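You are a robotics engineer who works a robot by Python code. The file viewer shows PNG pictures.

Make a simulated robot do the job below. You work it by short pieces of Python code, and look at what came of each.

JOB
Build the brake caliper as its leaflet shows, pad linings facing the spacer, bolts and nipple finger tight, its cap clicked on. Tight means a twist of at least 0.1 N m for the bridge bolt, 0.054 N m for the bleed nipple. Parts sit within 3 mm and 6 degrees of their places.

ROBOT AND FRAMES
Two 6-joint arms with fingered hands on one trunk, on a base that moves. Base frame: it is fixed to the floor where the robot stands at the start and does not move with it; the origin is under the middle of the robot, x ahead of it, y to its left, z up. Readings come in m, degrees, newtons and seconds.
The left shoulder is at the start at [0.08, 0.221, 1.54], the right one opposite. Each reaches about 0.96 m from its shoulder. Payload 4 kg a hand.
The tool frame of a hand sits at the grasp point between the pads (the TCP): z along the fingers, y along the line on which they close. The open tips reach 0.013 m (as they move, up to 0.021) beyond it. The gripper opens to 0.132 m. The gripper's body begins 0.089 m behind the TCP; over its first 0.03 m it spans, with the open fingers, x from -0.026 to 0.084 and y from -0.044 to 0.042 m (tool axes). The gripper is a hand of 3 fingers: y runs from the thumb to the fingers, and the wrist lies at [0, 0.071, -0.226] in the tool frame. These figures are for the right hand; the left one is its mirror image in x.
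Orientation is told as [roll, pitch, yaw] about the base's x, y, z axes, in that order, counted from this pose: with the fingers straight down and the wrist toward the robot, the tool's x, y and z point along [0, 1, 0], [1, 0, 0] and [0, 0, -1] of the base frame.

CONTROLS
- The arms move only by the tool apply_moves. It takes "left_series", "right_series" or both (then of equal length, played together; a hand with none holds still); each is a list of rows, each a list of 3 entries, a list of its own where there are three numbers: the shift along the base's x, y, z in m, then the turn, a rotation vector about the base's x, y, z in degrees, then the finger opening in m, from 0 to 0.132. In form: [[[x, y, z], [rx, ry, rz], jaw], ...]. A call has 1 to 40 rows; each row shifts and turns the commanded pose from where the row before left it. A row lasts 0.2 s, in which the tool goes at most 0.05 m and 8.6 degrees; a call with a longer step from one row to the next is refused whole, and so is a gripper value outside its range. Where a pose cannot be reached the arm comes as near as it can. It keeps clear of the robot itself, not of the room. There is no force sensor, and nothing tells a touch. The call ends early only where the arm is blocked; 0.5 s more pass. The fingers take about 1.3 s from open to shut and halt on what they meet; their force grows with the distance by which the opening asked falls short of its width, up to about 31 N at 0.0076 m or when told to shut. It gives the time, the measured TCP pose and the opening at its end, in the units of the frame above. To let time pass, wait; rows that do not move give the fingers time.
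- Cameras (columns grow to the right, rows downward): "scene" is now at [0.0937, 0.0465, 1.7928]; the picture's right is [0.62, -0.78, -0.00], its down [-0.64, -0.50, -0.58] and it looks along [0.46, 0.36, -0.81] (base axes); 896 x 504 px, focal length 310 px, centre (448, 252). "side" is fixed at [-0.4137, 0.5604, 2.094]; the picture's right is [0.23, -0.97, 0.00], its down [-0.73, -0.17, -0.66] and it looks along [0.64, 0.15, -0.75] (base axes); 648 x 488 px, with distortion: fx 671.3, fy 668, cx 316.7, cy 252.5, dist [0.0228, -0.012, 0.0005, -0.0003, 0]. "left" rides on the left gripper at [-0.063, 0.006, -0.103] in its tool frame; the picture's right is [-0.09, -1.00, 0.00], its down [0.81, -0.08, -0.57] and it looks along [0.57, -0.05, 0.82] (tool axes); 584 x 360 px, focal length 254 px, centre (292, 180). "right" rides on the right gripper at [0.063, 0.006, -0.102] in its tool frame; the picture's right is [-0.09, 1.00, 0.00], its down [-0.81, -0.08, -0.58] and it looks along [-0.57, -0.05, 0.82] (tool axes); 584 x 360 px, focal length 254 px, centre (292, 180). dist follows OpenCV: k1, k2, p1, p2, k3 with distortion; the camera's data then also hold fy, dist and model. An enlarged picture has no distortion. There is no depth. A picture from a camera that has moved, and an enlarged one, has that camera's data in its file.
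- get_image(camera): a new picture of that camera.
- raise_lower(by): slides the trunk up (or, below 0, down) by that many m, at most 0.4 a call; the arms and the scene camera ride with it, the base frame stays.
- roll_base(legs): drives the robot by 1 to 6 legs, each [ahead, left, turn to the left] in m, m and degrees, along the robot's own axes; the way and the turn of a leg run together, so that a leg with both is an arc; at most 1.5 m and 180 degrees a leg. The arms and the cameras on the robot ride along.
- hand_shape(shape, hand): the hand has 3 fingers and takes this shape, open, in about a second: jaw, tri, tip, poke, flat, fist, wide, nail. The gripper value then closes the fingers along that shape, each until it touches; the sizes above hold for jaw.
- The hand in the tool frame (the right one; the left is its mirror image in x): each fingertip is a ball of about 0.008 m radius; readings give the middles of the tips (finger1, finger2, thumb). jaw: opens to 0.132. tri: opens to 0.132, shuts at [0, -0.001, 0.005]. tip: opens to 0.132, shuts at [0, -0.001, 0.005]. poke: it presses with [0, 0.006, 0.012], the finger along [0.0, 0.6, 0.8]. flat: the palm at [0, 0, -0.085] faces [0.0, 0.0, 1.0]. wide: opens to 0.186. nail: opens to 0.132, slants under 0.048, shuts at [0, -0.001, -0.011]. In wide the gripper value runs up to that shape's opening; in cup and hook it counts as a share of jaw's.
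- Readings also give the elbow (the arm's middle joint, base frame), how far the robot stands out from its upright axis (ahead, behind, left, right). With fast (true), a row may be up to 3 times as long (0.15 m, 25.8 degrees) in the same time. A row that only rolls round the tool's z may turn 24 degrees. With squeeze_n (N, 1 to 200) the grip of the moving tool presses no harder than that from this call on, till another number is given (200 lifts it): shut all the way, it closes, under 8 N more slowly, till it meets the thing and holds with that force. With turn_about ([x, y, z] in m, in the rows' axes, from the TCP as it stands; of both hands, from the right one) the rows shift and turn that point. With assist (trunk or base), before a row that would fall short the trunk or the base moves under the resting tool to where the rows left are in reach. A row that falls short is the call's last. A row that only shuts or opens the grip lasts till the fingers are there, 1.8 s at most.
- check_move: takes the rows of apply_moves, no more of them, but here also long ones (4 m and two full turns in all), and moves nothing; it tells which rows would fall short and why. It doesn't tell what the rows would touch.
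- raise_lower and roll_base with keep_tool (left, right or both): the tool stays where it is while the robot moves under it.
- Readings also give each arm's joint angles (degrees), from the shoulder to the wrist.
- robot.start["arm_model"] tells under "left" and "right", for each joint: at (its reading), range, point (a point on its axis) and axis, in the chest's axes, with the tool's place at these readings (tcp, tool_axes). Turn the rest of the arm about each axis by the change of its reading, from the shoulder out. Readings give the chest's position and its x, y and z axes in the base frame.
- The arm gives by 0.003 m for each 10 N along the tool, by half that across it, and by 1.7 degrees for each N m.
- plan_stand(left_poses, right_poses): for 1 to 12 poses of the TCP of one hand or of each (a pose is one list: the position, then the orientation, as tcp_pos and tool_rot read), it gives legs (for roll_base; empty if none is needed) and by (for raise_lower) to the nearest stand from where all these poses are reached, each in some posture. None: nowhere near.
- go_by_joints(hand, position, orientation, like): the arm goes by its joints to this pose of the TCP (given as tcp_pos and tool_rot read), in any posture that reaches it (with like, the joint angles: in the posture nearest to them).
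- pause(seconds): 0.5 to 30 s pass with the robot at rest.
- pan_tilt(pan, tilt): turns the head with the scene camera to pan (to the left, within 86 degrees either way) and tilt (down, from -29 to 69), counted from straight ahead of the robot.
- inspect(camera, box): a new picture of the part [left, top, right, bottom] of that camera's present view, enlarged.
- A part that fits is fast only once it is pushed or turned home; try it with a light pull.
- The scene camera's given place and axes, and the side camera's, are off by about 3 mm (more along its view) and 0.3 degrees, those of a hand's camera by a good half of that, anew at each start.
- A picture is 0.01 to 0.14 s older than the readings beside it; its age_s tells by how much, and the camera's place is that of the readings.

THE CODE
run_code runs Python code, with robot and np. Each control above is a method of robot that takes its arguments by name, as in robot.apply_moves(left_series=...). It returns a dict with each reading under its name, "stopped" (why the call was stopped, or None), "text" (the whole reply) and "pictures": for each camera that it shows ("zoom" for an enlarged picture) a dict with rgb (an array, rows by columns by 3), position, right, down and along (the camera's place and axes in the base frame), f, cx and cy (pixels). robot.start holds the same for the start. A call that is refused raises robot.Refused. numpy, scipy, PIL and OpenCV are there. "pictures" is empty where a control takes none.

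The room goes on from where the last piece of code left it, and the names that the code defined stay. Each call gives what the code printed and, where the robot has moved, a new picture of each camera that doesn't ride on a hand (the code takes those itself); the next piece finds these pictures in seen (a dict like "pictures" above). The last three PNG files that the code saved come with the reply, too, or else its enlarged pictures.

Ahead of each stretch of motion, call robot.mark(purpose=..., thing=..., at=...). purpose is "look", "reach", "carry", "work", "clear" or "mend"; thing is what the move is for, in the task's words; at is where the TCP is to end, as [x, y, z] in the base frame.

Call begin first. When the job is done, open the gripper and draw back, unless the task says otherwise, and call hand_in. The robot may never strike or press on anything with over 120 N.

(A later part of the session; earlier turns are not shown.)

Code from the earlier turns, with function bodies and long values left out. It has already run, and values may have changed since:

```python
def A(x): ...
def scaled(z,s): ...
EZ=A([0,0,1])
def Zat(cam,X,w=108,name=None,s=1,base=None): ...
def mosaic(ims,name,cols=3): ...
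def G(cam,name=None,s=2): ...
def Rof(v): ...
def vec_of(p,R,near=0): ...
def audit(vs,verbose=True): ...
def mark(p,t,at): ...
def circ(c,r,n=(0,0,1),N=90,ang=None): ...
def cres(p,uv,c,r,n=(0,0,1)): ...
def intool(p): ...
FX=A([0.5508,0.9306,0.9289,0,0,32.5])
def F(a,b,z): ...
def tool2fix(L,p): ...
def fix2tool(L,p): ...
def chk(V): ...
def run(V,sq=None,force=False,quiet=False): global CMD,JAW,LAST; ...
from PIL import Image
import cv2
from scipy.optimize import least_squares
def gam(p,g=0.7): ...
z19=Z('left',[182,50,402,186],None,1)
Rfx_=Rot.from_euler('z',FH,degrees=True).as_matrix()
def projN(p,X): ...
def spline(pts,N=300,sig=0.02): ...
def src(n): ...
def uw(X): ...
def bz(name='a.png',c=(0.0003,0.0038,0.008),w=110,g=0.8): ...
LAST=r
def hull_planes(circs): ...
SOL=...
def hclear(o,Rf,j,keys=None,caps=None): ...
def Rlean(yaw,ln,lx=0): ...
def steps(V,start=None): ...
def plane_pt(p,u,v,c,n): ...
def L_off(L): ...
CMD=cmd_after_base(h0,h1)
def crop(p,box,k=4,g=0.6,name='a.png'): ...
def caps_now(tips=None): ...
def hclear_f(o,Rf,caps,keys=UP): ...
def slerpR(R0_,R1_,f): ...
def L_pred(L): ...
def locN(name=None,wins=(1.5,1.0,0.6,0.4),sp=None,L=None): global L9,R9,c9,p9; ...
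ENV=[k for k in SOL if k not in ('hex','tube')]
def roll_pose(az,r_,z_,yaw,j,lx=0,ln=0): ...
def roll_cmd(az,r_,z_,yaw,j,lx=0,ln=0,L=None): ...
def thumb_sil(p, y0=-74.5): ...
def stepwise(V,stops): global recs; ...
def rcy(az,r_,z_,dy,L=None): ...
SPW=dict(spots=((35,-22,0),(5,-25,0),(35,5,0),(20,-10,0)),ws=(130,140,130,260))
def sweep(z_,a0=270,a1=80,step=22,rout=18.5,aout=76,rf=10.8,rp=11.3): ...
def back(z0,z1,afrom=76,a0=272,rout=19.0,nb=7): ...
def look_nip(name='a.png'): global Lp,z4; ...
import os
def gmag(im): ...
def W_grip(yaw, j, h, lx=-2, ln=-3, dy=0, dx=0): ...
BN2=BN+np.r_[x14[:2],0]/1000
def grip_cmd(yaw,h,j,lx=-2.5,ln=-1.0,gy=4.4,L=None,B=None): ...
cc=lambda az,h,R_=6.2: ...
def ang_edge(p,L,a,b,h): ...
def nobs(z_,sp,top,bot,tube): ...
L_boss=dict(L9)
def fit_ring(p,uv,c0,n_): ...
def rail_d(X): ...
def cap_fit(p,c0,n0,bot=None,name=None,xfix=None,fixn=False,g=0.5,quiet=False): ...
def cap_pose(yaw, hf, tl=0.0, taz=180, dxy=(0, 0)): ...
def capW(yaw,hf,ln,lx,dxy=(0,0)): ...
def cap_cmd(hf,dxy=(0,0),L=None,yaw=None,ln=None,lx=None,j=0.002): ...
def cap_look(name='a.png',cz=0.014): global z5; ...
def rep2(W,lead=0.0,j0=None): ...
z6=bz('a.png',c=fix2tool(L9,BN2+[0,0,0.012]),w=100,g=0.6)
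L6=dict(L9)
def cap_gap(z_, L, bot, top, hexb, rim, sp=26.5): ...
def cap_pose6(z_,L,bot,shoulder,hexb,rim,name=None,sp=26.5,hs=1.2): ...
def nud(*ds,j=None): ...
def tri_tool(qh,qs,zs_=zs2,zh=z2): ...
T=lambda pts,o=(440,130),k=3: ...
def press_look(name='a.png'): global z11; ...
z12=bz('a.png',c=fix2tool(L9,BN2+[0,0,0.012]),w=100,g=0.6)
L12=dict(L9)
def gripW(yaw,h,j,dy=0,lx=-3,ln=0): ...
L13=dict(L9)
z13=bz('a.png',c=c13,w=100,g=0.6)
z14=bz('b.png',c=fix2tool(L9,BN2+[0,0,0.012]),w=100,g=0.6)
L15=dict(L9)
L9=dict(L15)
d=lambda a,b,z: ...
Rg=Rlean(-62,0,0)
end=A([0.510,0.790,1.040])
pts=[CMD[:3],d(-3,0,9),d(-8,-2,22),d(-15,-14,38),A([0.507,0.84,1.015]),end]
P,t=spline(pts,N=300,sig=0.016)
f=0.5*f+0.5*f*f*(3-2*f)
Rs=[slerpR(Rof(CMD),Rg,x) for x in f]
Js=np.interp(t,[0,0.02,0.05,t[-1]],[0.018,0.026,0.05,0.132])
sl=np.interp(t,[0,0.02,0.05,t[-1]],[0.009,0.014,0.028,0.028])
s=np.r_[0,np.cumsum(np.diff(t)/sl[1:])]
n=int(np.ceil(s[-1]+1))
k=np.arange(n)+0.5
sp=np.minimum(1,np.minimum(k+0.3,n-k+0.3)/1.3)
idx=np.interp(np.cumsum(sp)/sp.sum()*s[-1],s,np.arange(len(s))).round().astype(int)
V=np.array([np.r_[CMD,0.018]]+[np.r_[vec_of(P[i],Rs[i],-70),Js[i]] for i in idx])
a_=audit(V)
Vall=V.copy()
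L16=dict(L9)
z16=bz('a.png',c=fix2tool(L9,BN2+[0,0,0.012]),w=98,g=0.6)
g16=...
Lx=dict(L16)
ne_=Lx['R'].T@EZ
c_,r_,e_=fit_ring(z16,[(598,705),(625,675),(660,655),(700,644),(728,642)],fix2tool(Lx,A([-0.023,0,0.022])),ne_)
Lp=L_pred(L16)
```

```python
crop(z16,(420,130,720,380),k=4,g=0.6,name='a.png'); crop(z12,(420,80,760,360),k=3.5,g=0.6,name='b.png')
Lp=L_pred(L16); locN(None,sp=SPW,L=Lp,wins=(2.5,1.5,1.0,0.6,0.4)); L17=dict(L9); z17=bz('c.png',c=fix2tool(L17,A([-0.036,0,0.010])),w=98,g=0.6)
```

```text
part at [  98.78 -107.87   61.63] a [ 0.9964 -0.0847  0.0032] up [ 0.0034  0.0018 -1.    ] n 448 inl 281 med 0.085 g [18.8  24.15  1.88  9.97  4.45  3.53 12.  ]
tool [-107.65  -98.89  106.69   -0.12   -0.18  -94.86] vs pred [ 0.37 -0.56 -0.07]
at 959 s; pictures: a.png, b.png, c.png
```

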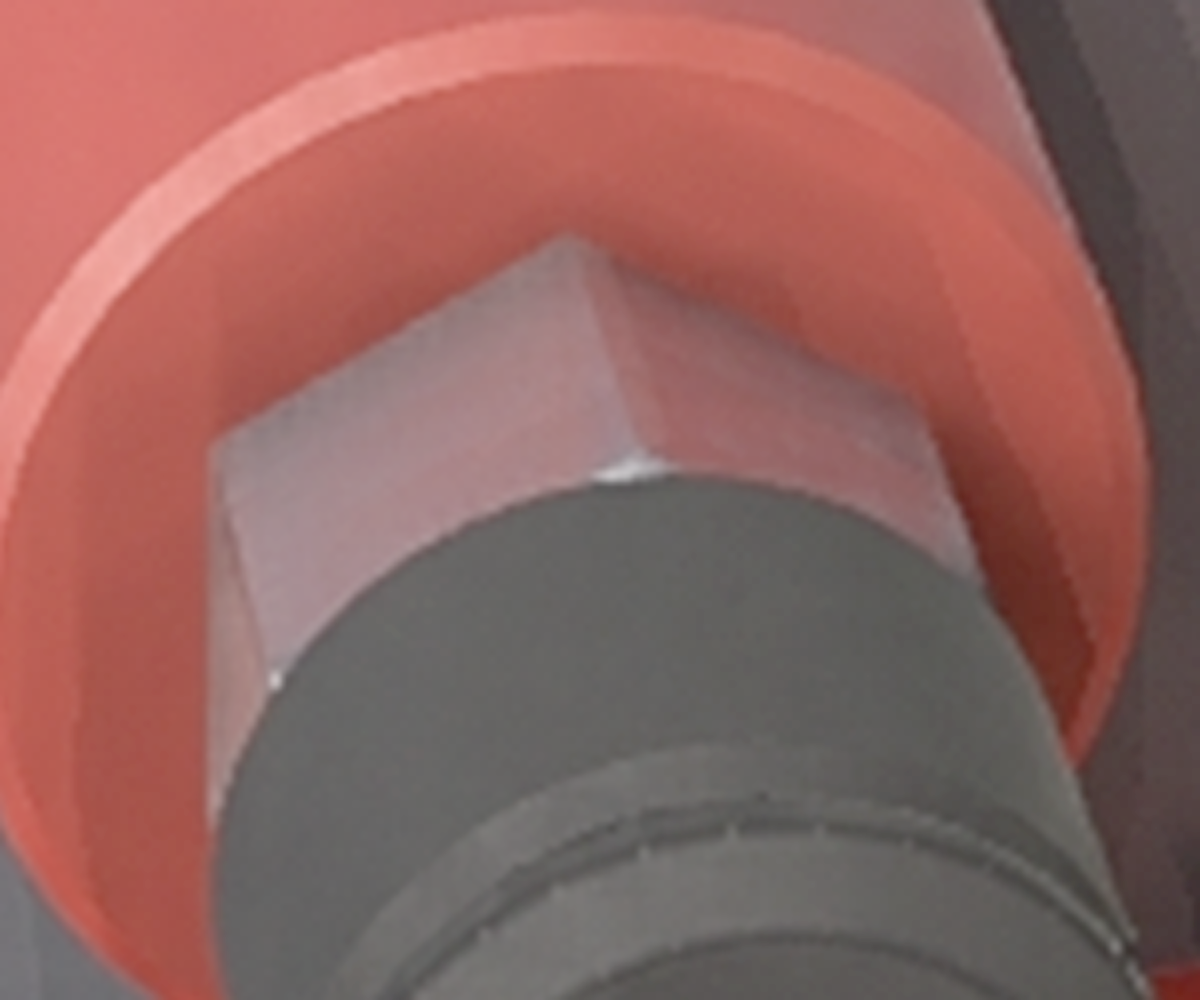

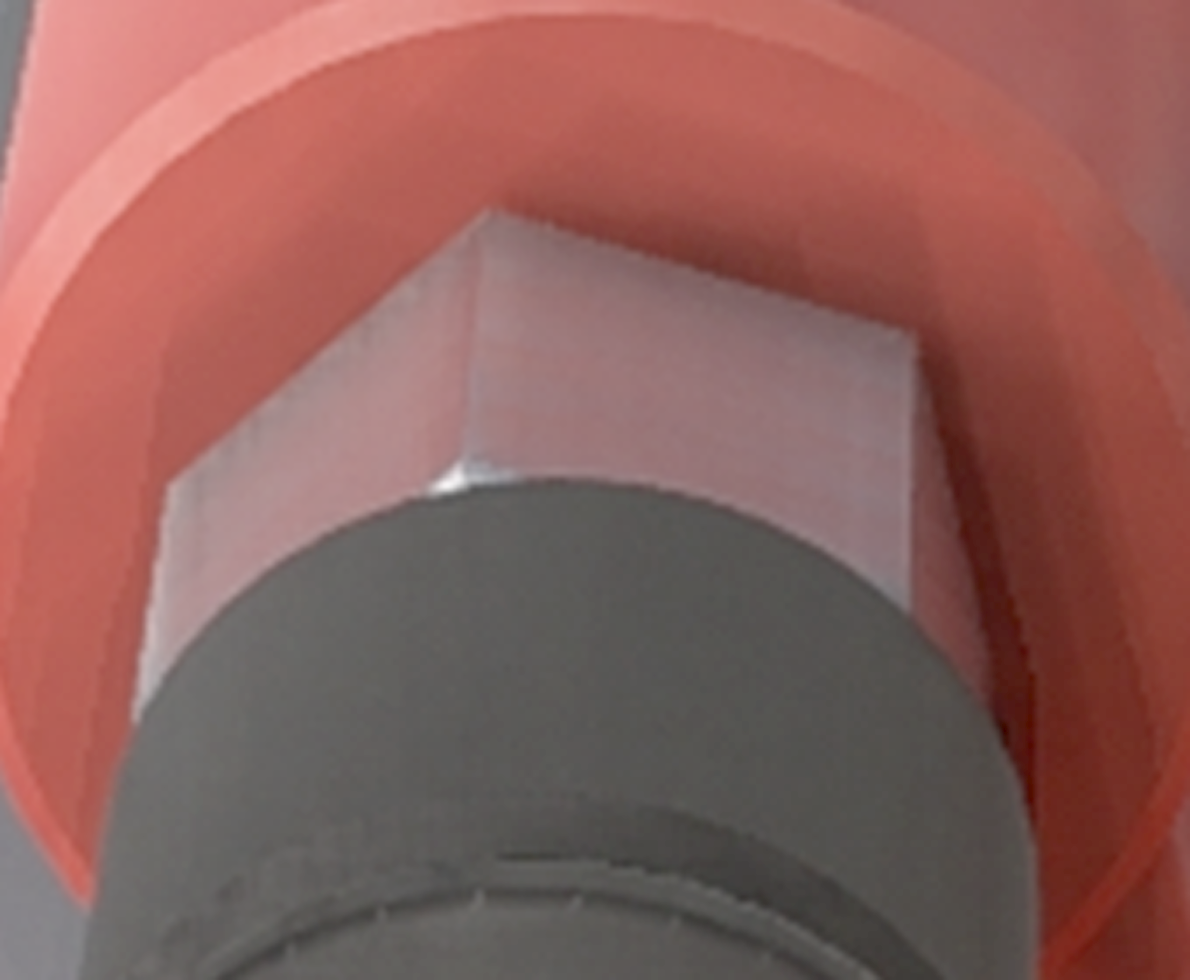

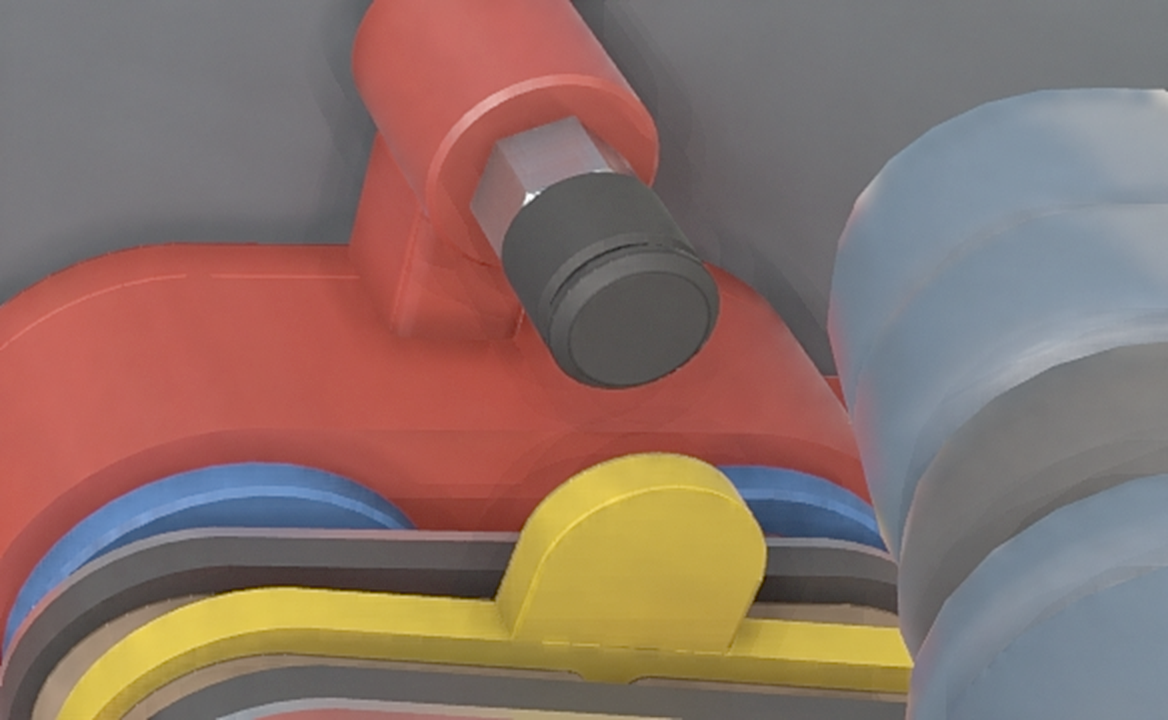

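```python
def edir(z_,L,a,b,h):
    P=[tool2fix(L,plane_pt(z_,*q,fix2tool(L,A([0,0,h/1000])),L['R'].T@EZ))*1000 for q in (a,b)]; d_=P[1]-P[0]
    return round(float(np.degrees(np.arctan2(d_[1],d_[0]))),1),round(float(np.hypot(*d_[:2])),2),[p_[:2].round(1).tolist() for p_ in P]
sp_=lambda z_,L,pts: [round((edir(z_,L,a,b,-5.5)[0]+90)%60,1) for a,b in zip(pts[:-1],pts[1:])]+[round((edir(z_,L,pts[0],pts[-1],-5.5)[0]+120)%60,1)]
print('z12',sp_(z12,L12,T([(167,487),(492,206),(917,337)],(420,80),3.5)))
print('z16',sp_(z16,L16,T([(213,447),(570,230),(920,402)],(420,130),4)))
print('z17',sp_(z17,L17,[(471,207),(498,141),(574,117)]))
print('z13',(edir(z13,L13,(609,128),(693,150),-5.5)[0]+90)%60,'z6',sp_(z6,L6,[(470,222),(563,131),(696,166)]))
print('body front',edir(z17,L17,(200,276),(355,277),2),edir(z17,L17,(180,243),(345,245),-26))
print('spacer top front',edir(z17,L17,(330,630),(905,661),22),'bottom',edir(z17,L17,(320,588),(905,630),17.7))
print('padA back plate',edir(z17,L17,(200,528),(840,538),8),edir(z17,L17,(200,566),(830,575),13),'padB',edir(z17,L17,(330,670),(900,700),27))
uv=[(513,637),(530,590),(560,535),(610,497),(670,484),(720,495),(755,525),(766,560),(750,612),(728,652)]
print([ (tool2fix(L17,plane_pt(z17,*q,fix2tool(L17,A([0,0,0.022])),L17['R'].T@EZ))*1000)[:2].round(1).tolist() for q in uv])
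g17=cap_gap(z17,L17,[(503,245),(510,222),(530,198),(560,180),(600,172),(630,177),(650,190)],[(568,338),(580,303),(610,277),(650,268),(690,280),(707,310),(690,352),(650,378),(610,383),(580,368)],{150:(574,117),210:(498,141),270:(471,207)},[(435,195),(447,155),(480,118),(530,92),(575,86),(620,98),(645,125)])
```

```text
z12 [26.3, 25.7, 26.3]
z16 [23.5, 22.1, 22.7]
z17 [22.8, 22.1, 23.1]
z13 26.0 z6 [26.8, 26.7, 27.2]
body front (90.1, 12.72, [[-38.8, -29.3], [-38.9, -16.6]]) (89.7, 15.27, [[-24.5, -22.3], [-24.5, -7.1]])
spacer top front (86.6, 47.37, [[-17.9, -19.8], [-15.1, 27.5]]) bottom (85.4, 49.19, [[-18.8, -19.7], [-14.8, 29.4]])
padA back plate (89.4, 54.32, [[-17.5, -27.0], [-16.9, 27.3]]) (89.5, 52.6, [[-17.3, -28.1], [-16.8, 24.5]]) padB (86.7, 46.14, [[-17.9, -21.1], [-15.2, 24.9]])
[[-17.3, -4.9], [-22.2, -4.7], [-27.7, -3.6], [-31.5, -0.6], [-32.8, 3.7], [-31.8, 7.9], [-28.9, 11.5], [-25.4, 13.3], [-20.1, 13.5], [-15.9, 12.9]]
off [ 0.07 -0.09] foot h 9.60 top h 22.22 spin 22.5 rms 0.11
at 959 s; pictures: none, as the robot has not moved
```

```python
def tabfit(z_,L,uv,zz=22,r=8.9):
    ne_=L['R'].T@EZ; s=least_squares(lambda x:cres(z_,np.array(uv,float),fix2tool(L,A([x[0],x[1],zz])/1000),r/1000,ne_)*1e3,[-23,0]); return s.x.round(1),round(float(np.sqrt(np.mean(s.fun**2))),2)
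print('z17',tabfit(z17,L17,uv[2:8]),tabfit(z17,L17,[(530,530),(570,485),(620,460),(665,453),(710,463)],17.7))
print('z16',tabfit(z16,L16,[(598,705),(625,675),(660,655),(700,644),(728,642)]),tabfit(z16,L16,[(563,715),(585,672),(630,630),(680,607),(730,602)],17.7))
print('z13',tabfit(z13,L13,[(685,719),(720,700),(770,686),(820,682),(865,688)],17.7))
print('z12',tabfit(z12,L12,[(628,719),(670,685),(720,664),(780,657),(840,667),(890,692),(918,719)],17.7))
print('z6 ',tabfit(z6,L6,[(667,719),(700,699),(745,685),(795,681),(850,689),(895,705),(920,719)],17.7))
import glob,json
fs_=sorted(glob.glob('pics/*left.png'),key=lambda f:int(os.path.basename(f).split('_')[0])); print(len(fs_),[os.path.basename(f) for f in fs_[-80:]])
```

```text
z17 (array([-23.8,   4.3]), 0.16) (array([-23.7,   4.9]), 0.04)
z16 (array([-23.7,   4.4]), 0.1) (array([-23.7,   4.6]), 0.05)
z13 (array([-23.6,   4.8]), 0.02)
z12 (array([-23.6,   4.4]), 0.11)
z6  (array([-23.6,   4.6]), 0.05)
869 ['4019_left.png', '4022_left.png', '4025_left.png', '4028_left.png', '4031_left.png', '4033_left.png', '4042_left.png', '4044_left.png', '4052_left.png', '4057_left.png', '4060_left.png', '4065_left.png', '4067_left.png', '4069_left.png', '4073_left.png', '4075_left.png', '4083_left.png', '4088_left.png', '4091_left.png', '4092_left.png', '4094_left.png', '4097_left.png', '4102_left.png', '4107_left.png', '4112_left.png', '4117_left.png', '4122_left.png', '4126_left.png', '4131_left.png', '4134_left.png', '4145_left.png', '4146_left.png', '4149_left.png', '4155_left.png', '4156_left.png', '4163_left.png', '4164_left.png', '4171_left.png', '4179_left.png', '4181_left.png', '4182_left.png', '4190_left.png', '4192_left.png', '4200_left.png', '4202_left.png', '4210_left.png', '4212_left.png', '4220_left.png', '4222_left.png',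 '4231_left.png', '4236_left.png', '4241_left.png', '4243_left.png', '4244_left.png', '4252_left.png', '4255_left.png', '4263_left.png', '4268_left.png', '4274_left.png', '4279_left.png', '4282_left.png', '4288_left.png', '4292_left.png', '4296_left.png', '4301_left.png', '4306_left.png', '4311_left.png', '4316_left.png', '4319_left.png', '4324_left.png', '4328_left.png', '4333_left.png', '4339_left.png', '4344_left.png', '4346_left.png', '4348_left.png', '4351_left.png', '4355_left.png', '4357_left.png', '4362_left.png']
at 959 s; pictures: none, as the robot has not moved
```

```python
ims=[]
for n_ in (4052,4060,4088,4094,4126,4134,4181,4182,4190,4200,4210,4220,4222,4236):
    im=np.array(Image.open('pics/%d_left.png'%n_).convert('RGB'))[130:290,200:400]; im=(255*(im/255.)**0.7).astype(np.uint8); im=cv2.resize(im,None,fx=1.5,fy=1.5,interpolation=cv2.INTER_CUBIC); cv2.putText(im,str(n_),(2,14),0,0.5,(0,255,0),1); ims.append(im)
mosaic(ims,'a.png',cols=4)
def loadL(n_):
    p=intool(G('left')); p['rgb']=np.array(Image.open('pics/%d_left.png'%n_).convert('RGB')); return scaled(p,4)
p_=loadL(4134); ne_=L_boss['R'].T@EZ
Pt=np.vstack([circ(fix2tool(L_boss,A([-0.023,0,zz])),0.0089,ne_,40) for zz in (0.0177,0.022)]+[circ(fix2tool(L_boss,BN2),0.0089,ne_,40)])
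im=gam(p_,0.7)['rgb'].copy()
for u_ in projN(p_,Pt): cv2.circle(im,(int(u_[0]),int(u_[1])),2,(0,255,0),-1)
Image.fromarray(im[450:1150,750:1650]).save('b.png')
```

```text
at 959 s; pictures: a.png, b.png
```

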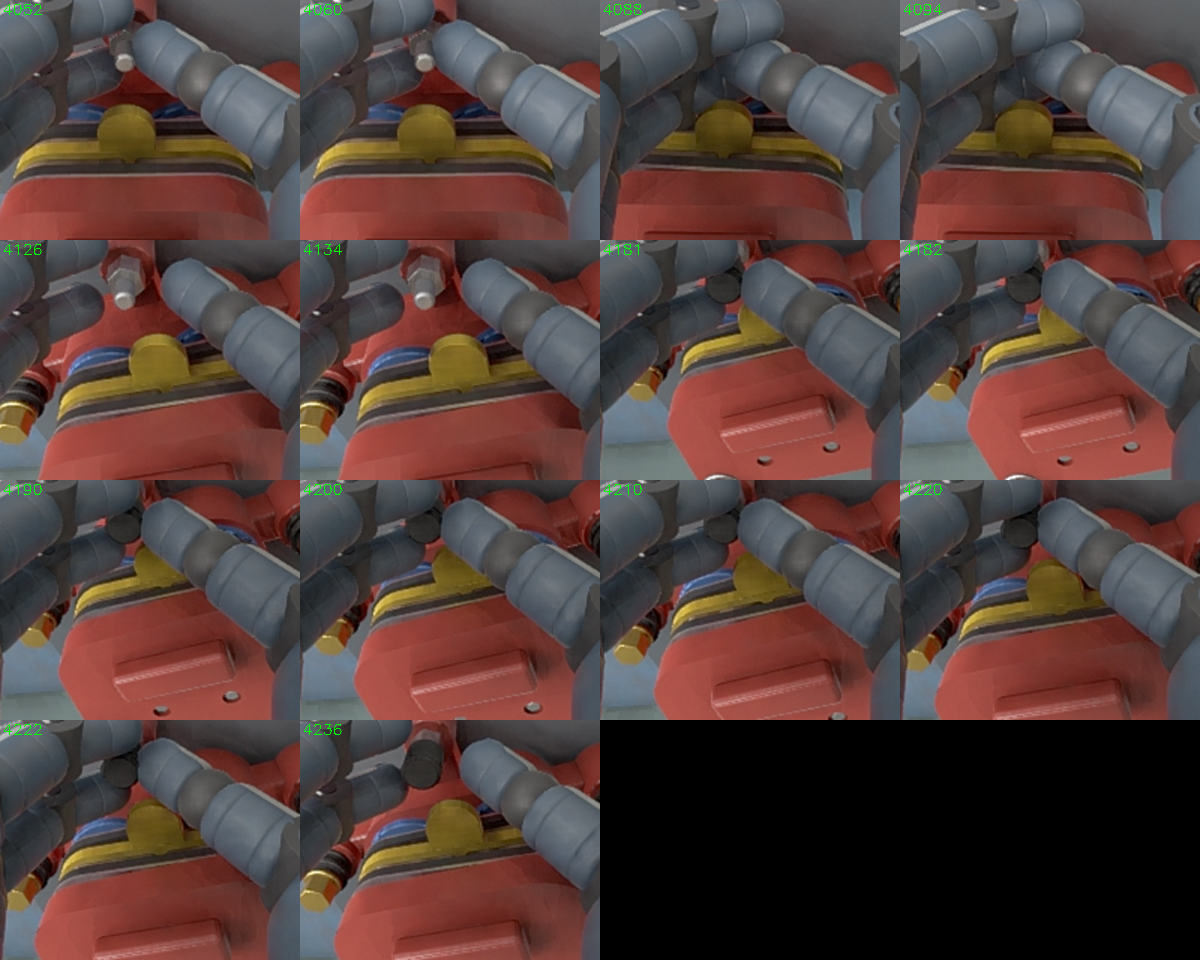

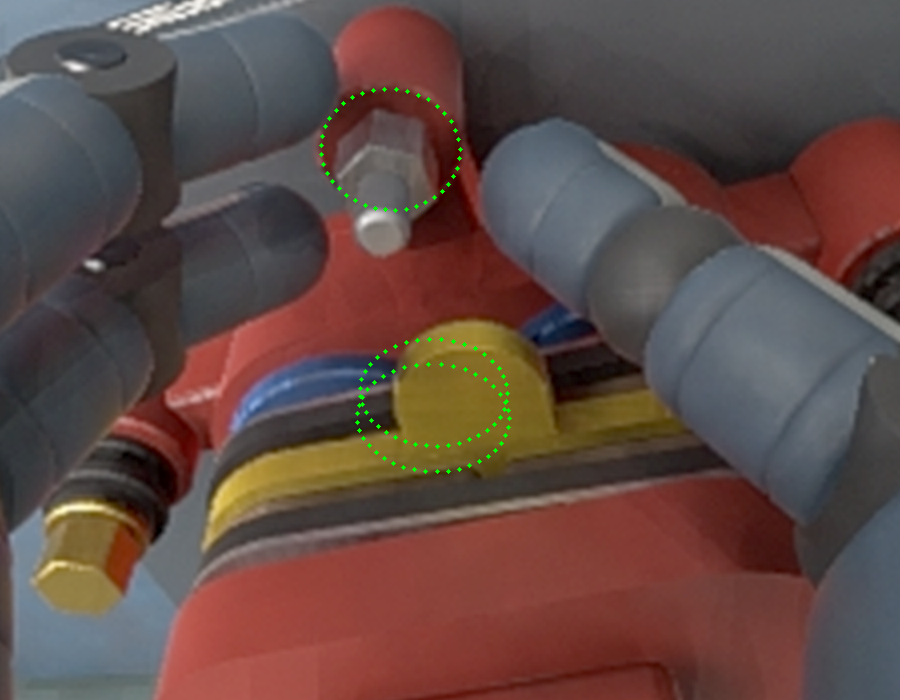

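```python
def corner_az(z_,L,q,rim):
    ne_=L['R'].T@EZ; s=least_squares(lambda x:np.r_[cres(z_,np.array(rim,float),fix2tool(L,BN2+np.r_[x,0]/1000),0.0089,ne_)*1e3,x*0.05],[0,0]); X=(tool2fix(L,plane_pt(z_,*q,fix2tool(L,BN2+[0,0,0.0007]),ne_))-BN2)[:2]*1000-s.x
    return s.x.round(2),round(float(np.degrees(np.arctan2(X[1],X[0])))-90,1),round(float(np.hypot(*X)),2)
crop(z13,(560,20,830,300),k=2.2,g=0.6,name='a.png'); crop(z14,(560,20,830,300),k=2.2,g=0.6,name='b.png')
Image.fromarray(np.hstack([np.array(Image.open('a.png')),np.array(Image.open('b.png'))])).save('a.png')
SOL0=dict(SOL); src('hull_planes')
SOL['tab']=(hull_planes([(-23.7,4.5,8.9),(-14,3.9,8.9)]),17.7,22)
tipsG=[[-0.0117,0.0085,0.0043],[0.012,0.009,0.0043],[0,-0.0095,0.003]]; tipsP=[[-0.0123,0.001,0.001],[0.012,0.001,0.001],[0,-0.008,0.002]]
cg=[(nm,a,b,(8.6 if nm in('f1','f2','t') else r_)) for nm,a,b,r_ in caps_now(tipsG)]; cp_=[(nm,a,b,(8.6 if nm in('f1','f2','t') else r_)) for nm,a,b,r_ in caps_now(tipsP)]
for h in (12.5,14,15.5):
    for nm,caps in (('grip',cg),('past',cp_)):
        row=[]
        for y in (-45,-52,-58,-64,-70,-76,-82,-85):
            cl=hclear_f(*roll_pose(*W_grip(y,3,h,lx=-2,ln=-2)),caps,ENV); k=min(cl,key=cl.get); row.append('%d:%.1f%s-%s'%(y,cl[k],k[0],k[1][:3]))
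        print(h,nm,' '.join(row))
```

```text
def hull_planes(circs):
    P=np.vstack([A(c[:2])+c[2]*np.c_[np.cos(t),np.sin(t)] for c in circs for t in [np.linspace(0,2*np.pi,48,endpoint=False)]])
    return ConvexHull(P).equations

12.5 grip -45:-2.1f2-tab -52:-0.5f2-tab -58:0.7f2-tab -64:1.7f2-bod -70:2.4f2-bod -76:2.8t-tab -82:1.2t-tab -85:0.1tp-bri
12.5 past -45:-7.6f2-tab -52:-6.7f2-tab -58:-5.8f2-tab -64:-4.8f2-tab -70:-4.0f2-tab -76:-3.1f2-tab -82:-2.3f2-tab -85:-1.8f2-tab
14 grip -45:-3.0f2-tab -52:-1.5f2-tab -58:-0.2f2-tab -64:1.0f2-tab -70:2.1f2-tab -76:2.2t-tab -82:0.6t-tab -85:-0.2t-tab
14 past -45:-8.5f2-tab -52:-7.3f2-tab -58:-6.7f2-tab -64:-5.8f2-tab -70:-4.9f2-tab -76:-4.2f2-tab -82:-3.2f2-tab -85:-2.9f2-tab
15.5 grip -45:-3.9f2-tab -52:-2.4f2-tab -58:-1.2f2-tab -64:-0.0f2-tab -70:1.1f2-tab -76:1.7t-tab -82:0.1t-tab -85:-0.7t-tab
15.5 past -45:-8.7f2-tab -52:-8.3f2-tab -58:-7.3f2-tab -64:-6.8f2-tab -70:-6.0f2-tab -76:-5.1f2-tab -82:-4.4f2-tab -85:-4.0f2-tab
at 959 s; pictures: b.png, a.png
```

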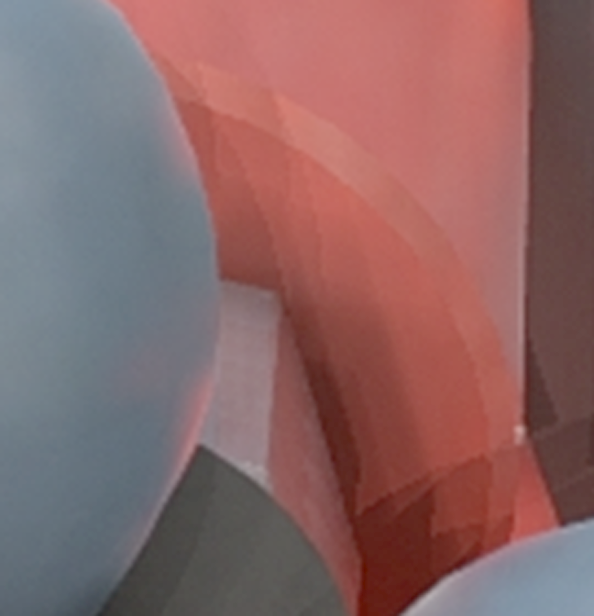

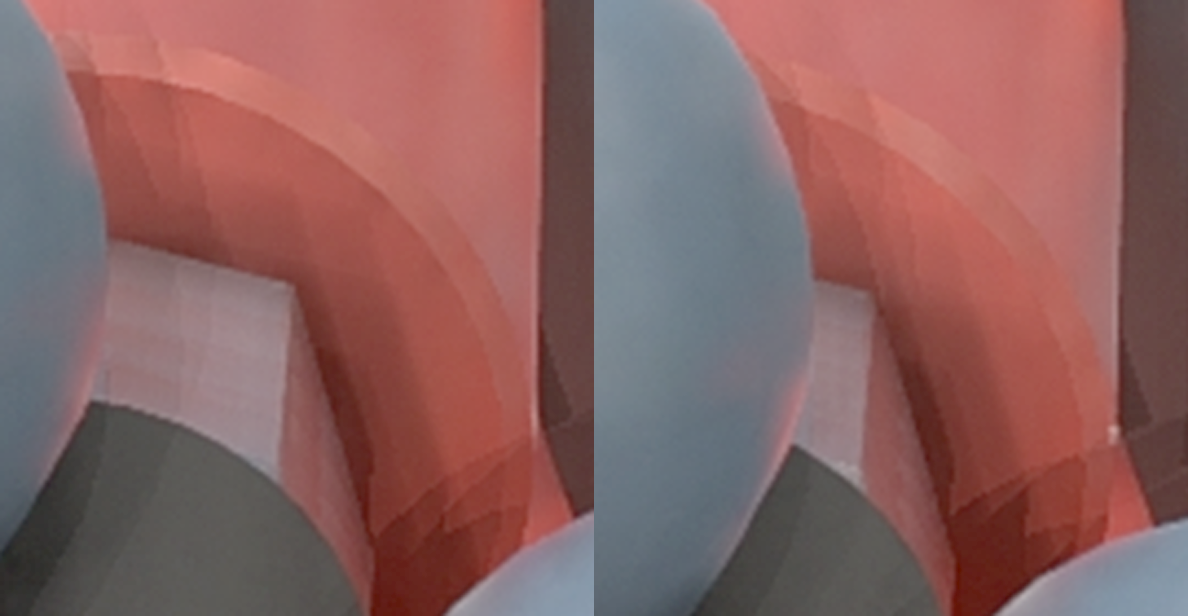

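```python
L9=dict(L17)
def gW(yaw,h,j,dy=0,dx=0,lx=-2,ln=-2): return W_grip(yaw,j,h,lx=lx,ln=ln,dy=dy,dx=dx)
print(np.round(vec_of(L9['p']*1000,L9['R'],-95),1))
W=[gW(-62,104,118,dy=-94,dx=56,lx=0,ln=-0.4),gW(-62,91,100,dy=-74,dx=46,lx=-0.3,ln=-0.8),gW(-62,75,80,dy=-50,dx=34,lx=-0.7,ln=-1.5),gW(-62,59,60,dy=-28,dx=22,lx=-1,ln=-2),gW(-62,44,42,dy=-12,dx=12,lx=-1.5,ln=-2.5),gW(-62,32,30,dy=-4,dx=6,ln=-3),gW(-62,22,26,dy=-2,dx=3.5,ln=-3),gW(-61,16.5,23,dy=-1.5,dx=2,ln=-3)]
print(rep2(W,0,j0=130),'|',rep2(W,-1,j0=130),'|',rep2(W,0.6,j0=130))
V=np.array([roll_cmd(*w,L=L12) for w in W]); print(((V[:,:3]-CMD[:3])*1000).round(1),steps(V),audit(V),chk(V))
```

```text
[-107.7  -98.9  106.7   -0.1   -0.2  -94.9]
89.9t-bri/88.1t 73.9t-bri/70.0t 54.9t-tab/49.2t 35.6t-tab/31.3t 20.9t-tab/17.9t 12.8f2-sta/10.1t 9.2f2-tab/5.9f2 5.2f2-bod/4.8f2 | 89.5t-bri/87.0t 73.2t-bri/69.3t 54.4t-bri/50.1t 37.7t-bri/34.7t 25.1t-tab/23.7t 13.6f2-sta/15.4t 10.2f2-sta/7.7f2 5.3f2-bod/6.1f2 | 90.2t-bri/89.3t 74.3t-bri/71.0t 55.4t-tab/49.3t 35.1t-tab/30.3t 19.7t-tab/16.1t 12.2t-tab/9.1t 8.4f2-tab/5.1f2 5.2f2-bod/4.8f2
[[ -7.8  12.5  -4.9]
 [ -8.4  34.9 -17.8]
 [ -9.1  61.7 -33.8]
 [ -8.9  86.8 -49.9]
 [ -7.7 105.6 -64.8]
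 [ -6.2 115.5 -76.8]
 [ -4.9 118.4 -86.8]
 [ -3.8 119.5 -92.2]] (np.float64(0.0313), np.float64(1.0)) {'joint': (14.837, 0), 'elbow': (73.838, 7), 'leaf': (0.042, 7), 'camleaf': (0.037, 3), 'post': (0.099, 0), 'wall': (0.129, 7)} ok
at 959 s; pictures: scene, side
```

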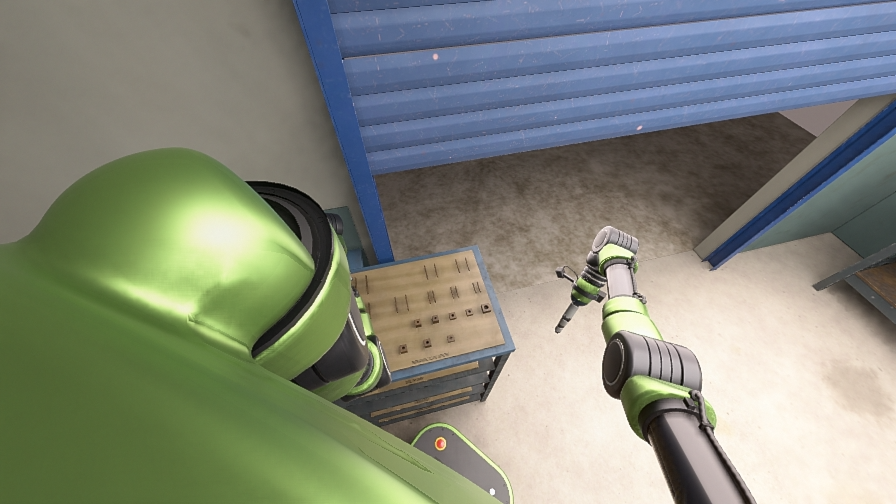

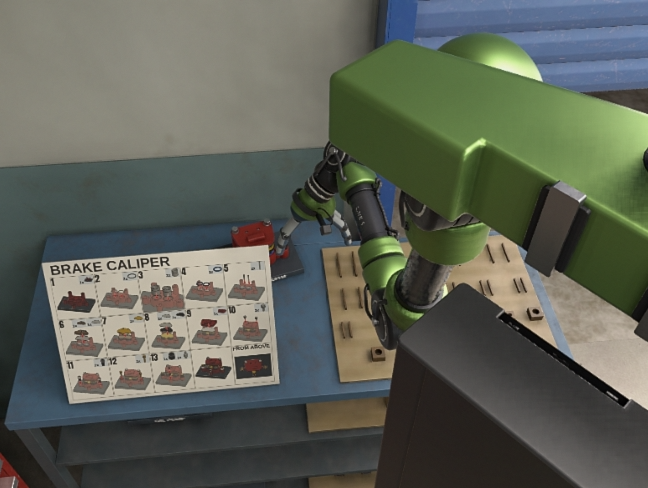

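```python
print(rep2(W,-2,j0=130))
mark('mend','bleed nipple',V[-1]); r=run(V,sq=200,force=True); print(LAST['left_fingertips'])
Lp=L_pred(L12); locN('b.png',L=Lp,wins=(1.5,1.0,0.6,0.4)); L18=dict(L9); z18=bz('a.png',c=fix2tool(L9,BN2+[0,0,0.012]),w=100,g=0.6); zst0=bz('c.png',c=fix2tool(L9,A([-0.018,0,0.020])),w=210,g=0.6)
```

```text
89.5t-bri/87.0t 72.8t-bri/69.3t 53.7t-bri/52.1t 38.0t-bri/39.8t 28.6t-sta/31.4t 16.3f2-sta/23.9t 10.8f2-sta/13.4f2 5.4f2-bod/7.8f2
t 961.3 stop None | tcp [0.5082 0.9091 0.9426] tilt [-0.51 -3.83] yaw -60.94 | meas-cmd mm [ 2.  -0.4 -5.2] [-0.17 -0.31  0.03] | open 0.0222 trunk 1.5787
[[-0.0123, 0.0181, 0.0053], [0.0115, 0.0161, 0.0035], [-0.0005, -0.0171, 0.0022]]
part at [ 47.65   2.19 -28.5 ] a [ 0.9964 -0.0691  0.049 ] up [ 0.0515  0.0357 -0.998 ] n 280 inl 203 med 0.059 g [18.8  24.15  1.88  9.97  4.45  3.53 12.  ]
tool [-45.83   4.37  14.22  -2.24  -2.81 -93.91] vs pred [-0.26  0.42 -0.36]
at 961 s; pictures: scene, side, b.png, a.png, c.png
```

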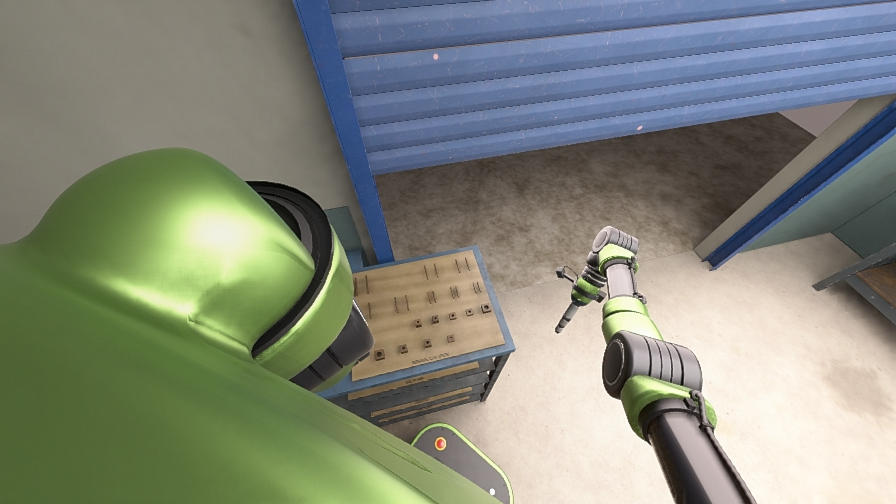

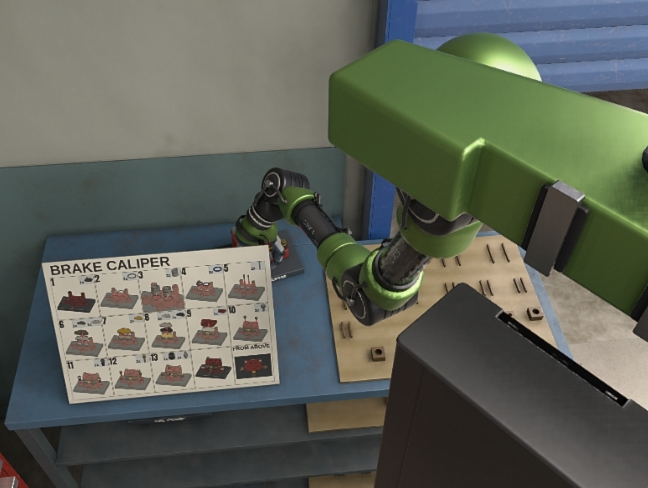

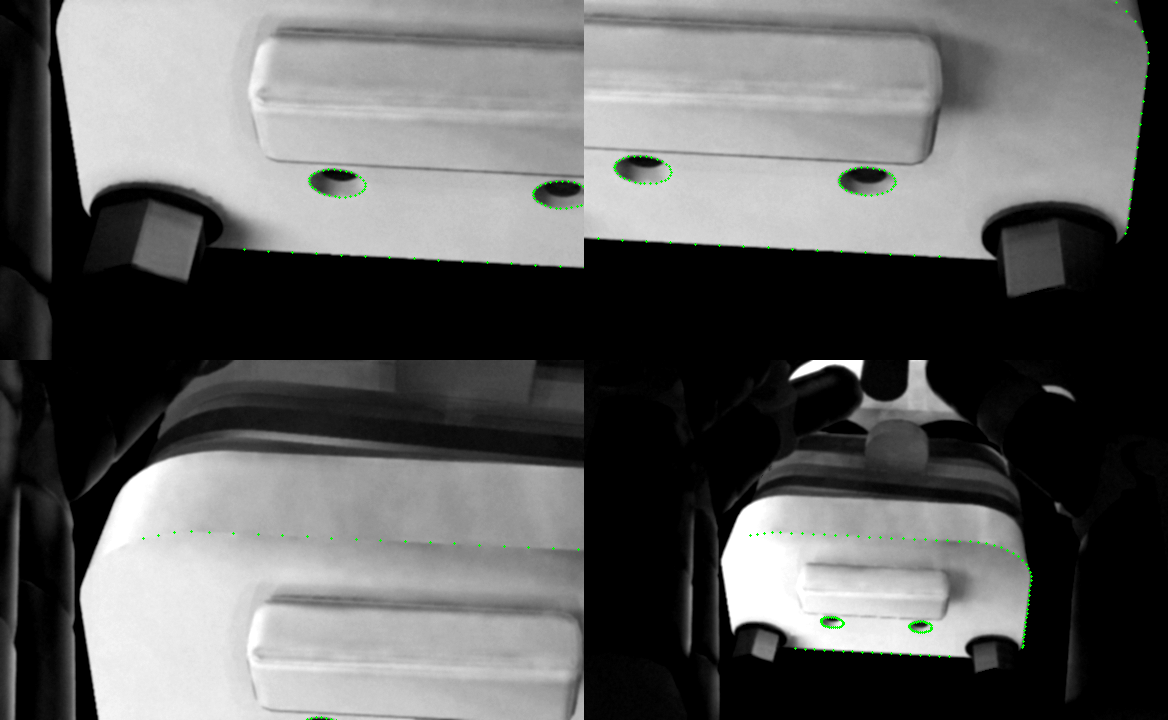

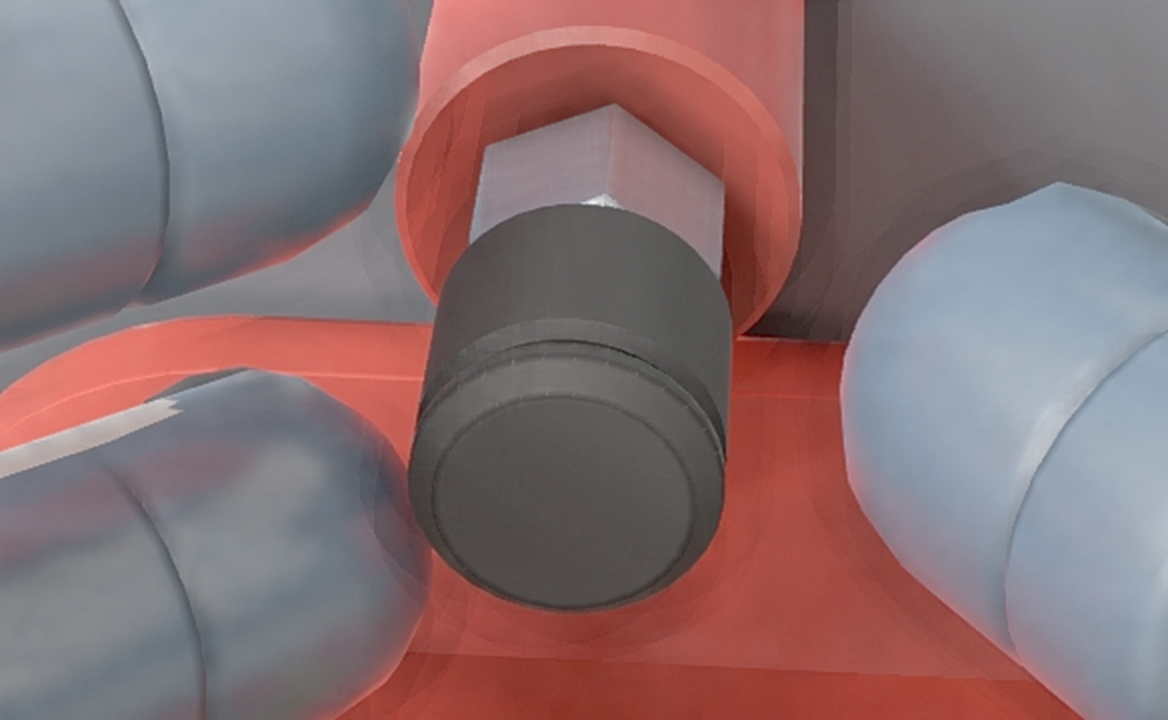

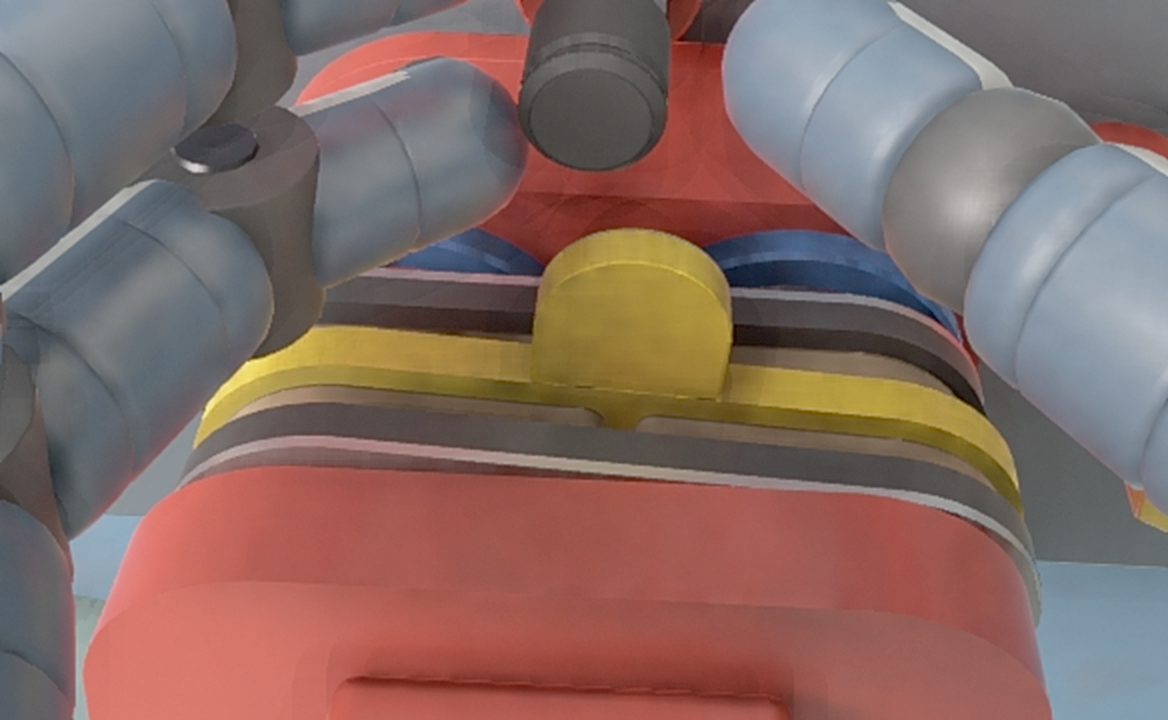

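```python
print('spin',sp_(z18,L18,[(485,147),(614,102),(724,183)]))
g18=cap_gap(z18,L18,[(437,305),(455,262),(490,229),(540,209),(590,204),(640,216),(690,248),(720,285),(731,325)],[(433,495),(455,440),(500,406),(560,393),(620,404),(670,445),(694,505),(660,572),(565,608),(485,585),(445,540)],{150:(614,102),90:(724,183),210:(485,147)},[(408,205),(428,135),(480,77),(540,51),(600,45),(660,58),(725,100),(770,160),(786,230)])
Lg=dict(L18); Lg['p']=L18['p']-A([g18[0],g18[1],0])/1000
V=np.array([grip_cmd(y,h,j,lx=-2,ln=ln,gy=4.4) for y,h,j,ln in ((-60.5,14.3,0.017,-2.5),(-60,13.0,0.012,-2),(-60,13.0,0.008,-2),(-60,13.0,0.003,-2))]); V[0,:2]=CMD[:2]+(V[0,:2]-CMD[:2])*0.6; print(((V[:,:3]-CMD[:3])*1000).round(1),chk(V))
def tw_look(name='a.png'):
    global z19
    locN(L=L_pred(Lg),wins=(1.5,1.0,0.6,0.4)); z19=bz(name,c=fix2tool(L9,BN2+[0,0,0.012]),w=100,g=0.6); print(LAST['left_fingertips'])
    print(['r %.1f az %.0f h %.1f'%(np.hypot(*X[:2]),np.degrees(np.arctan2(X[1],X[0]))%360,X[2]) for X in [(tool2fix(L9,A(t_)+[0.0004,0.0013,0])-BN2)*1000 for t_ in LAST['left_fingertips']]])
mark('work','bleed nipple',V[-1]); r=run(V,sq=8,force=True); tw_look()
```

```text
spin [23.6, 22.4, 22.9]
off [-0.03 -0.21] foot h 9.76 top h 22.68 spin 22.9 rms 0.13
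[[ 1.   1.  -1.8]
 [ 1.7  1.7 -3.1]
 [ 1.7  1.7 -3.1]
 [ 1.7  1.7 -3.1]] ok
t 963.8 stop None | tcp [0.5113 0.9106 0.9404] tilt [-0.97 -2.89] yaw -59.46 | meas-cmd mm [ 3.5 -0.6 -4.3] [-0.27 -0.21  0.13] | open 0.0063 trunk 1.5787
part at [ 44.7    4.03 -32.41] a [ 0.9986 -0.042   0.0321] up [ 0.0336  0.0366 -0.9988] n 268 inl 180 med 0.069 g [18.8  24.15  1.88  9.97  4.45  3.53 12.  ]
tool [-43.33   4.72  11.19  -2.17  -1.84 -92.37] vs pred [ 0.17 -0.4   0.04]
[[-0.0118, 0.0076, 0.0039], [0.0126, 0.0096, 0.0042], [-0.0001, -0.0103, 0.0034]]
['r 12.2 az 201 h 13.4', 'r 14.9 az 330 h 14.0', 'r 13.0 az 86 h 13.7']
at 964 s; pictures: scene, side, a.png
```

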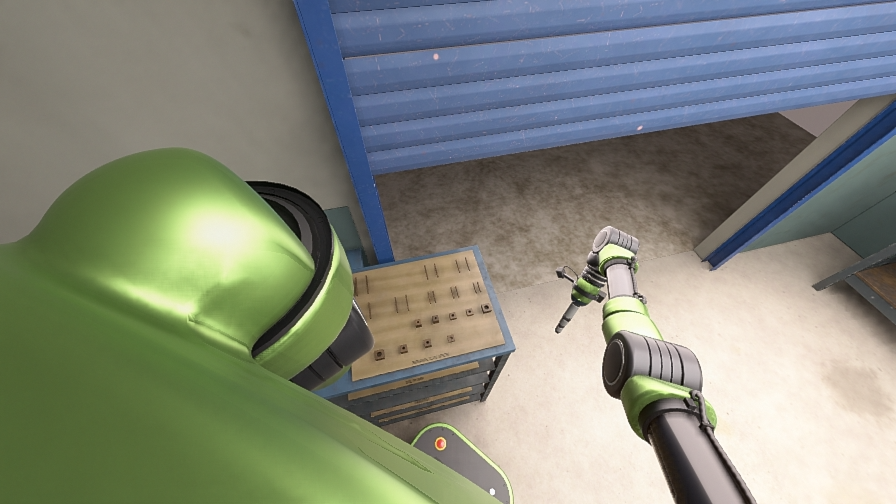

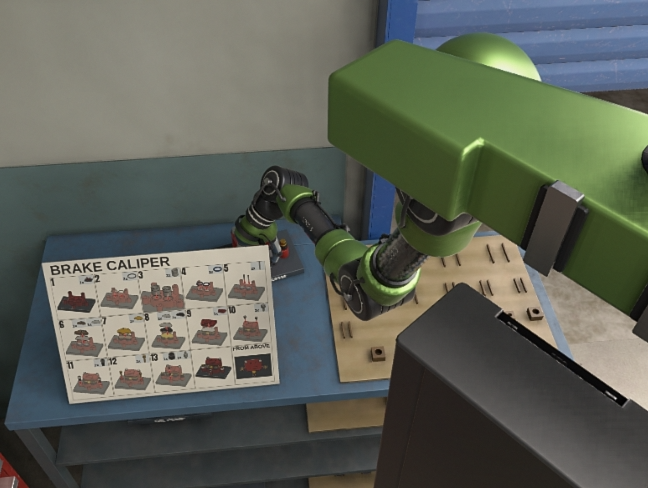

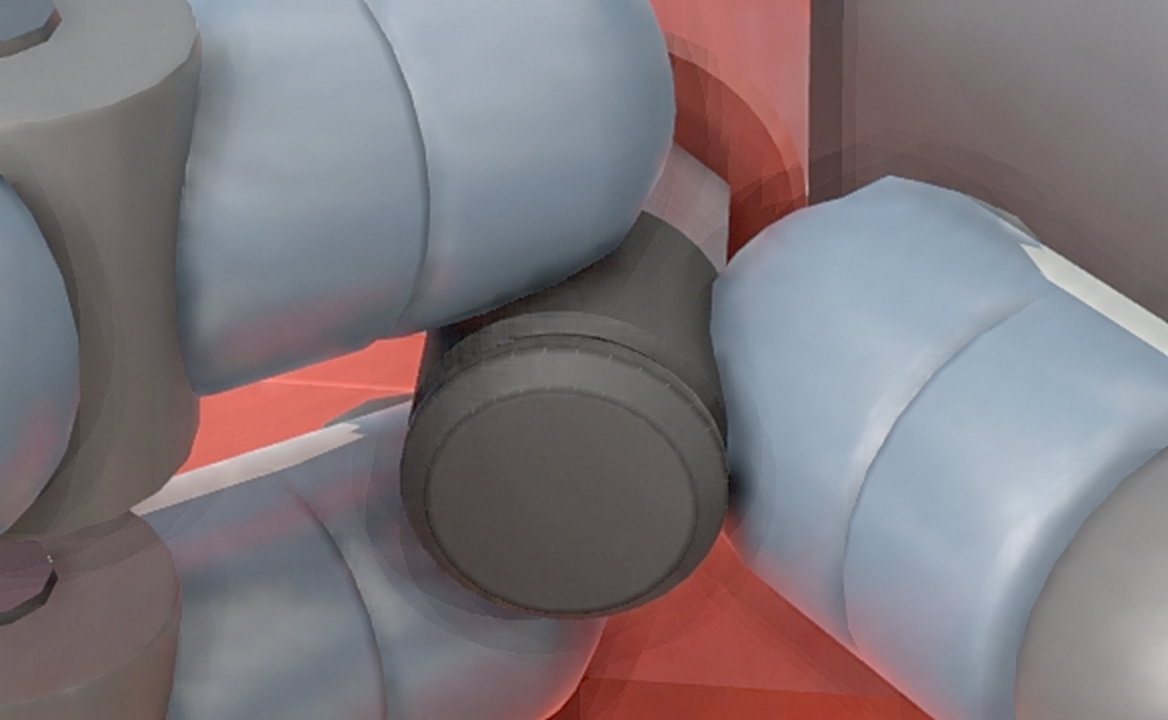

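```python
V=np.array([grip_cmd(y,13.0,0.003,lx=-2,ln=-2,gy=4.4) for y in (-63,-68.5,-74,-79,-82)]); print(chk(V),((V[:,:3]-CMD[:3])*1000).round(1))
z19a,L19a=z19,dict(L9)
mark('work','bleed nipple',V[-1]); r=run(V,sq=8,force=True); tw_look()
```

```text
ok [[0.2 0.1 0. ]
 [0.6 0.3 0. ]
 [1.  0.5 0. ]
 [1.4 0.6 0. ]
 [1.6 0.6 0. ]]
t 965.4 stop None | tcp [0.5117 0.9114 0.9409] tilt [-1.69 -2.18] yaw -81.37 | meas-cmd mm [ 2.3 -0.4 -3.8] [-0.05  0.04  0.22] | open 0.0041 trunk 1.5787
part at [ 40.95 -12.01 -33.14] a [ 0.9099 -0.4146  0.0142] up [ 0.0315  0.0349 -0.9989] n 295 inl 220 med 0.051 g [18.8  24.15  1.88  9.97  4.45  3.53 12.  ]
tool [ -41.67    4.63   11.23   -2.57   -0.81 -114.48] vs pred [ 0.13 -0.14  0.09]
[[-0.0116, 0.0097, 0.0055], [0.0126, 0.0096, 0.0042], [-0.0003, -0.0099, 0.0033]]
['r 12.9 az 187 h 12.0', 'r 14.7 az 309 h 14.0', 'r 13.0 az 64 h 13.8']
at 965 s; pictures: scene, side, a.png
```

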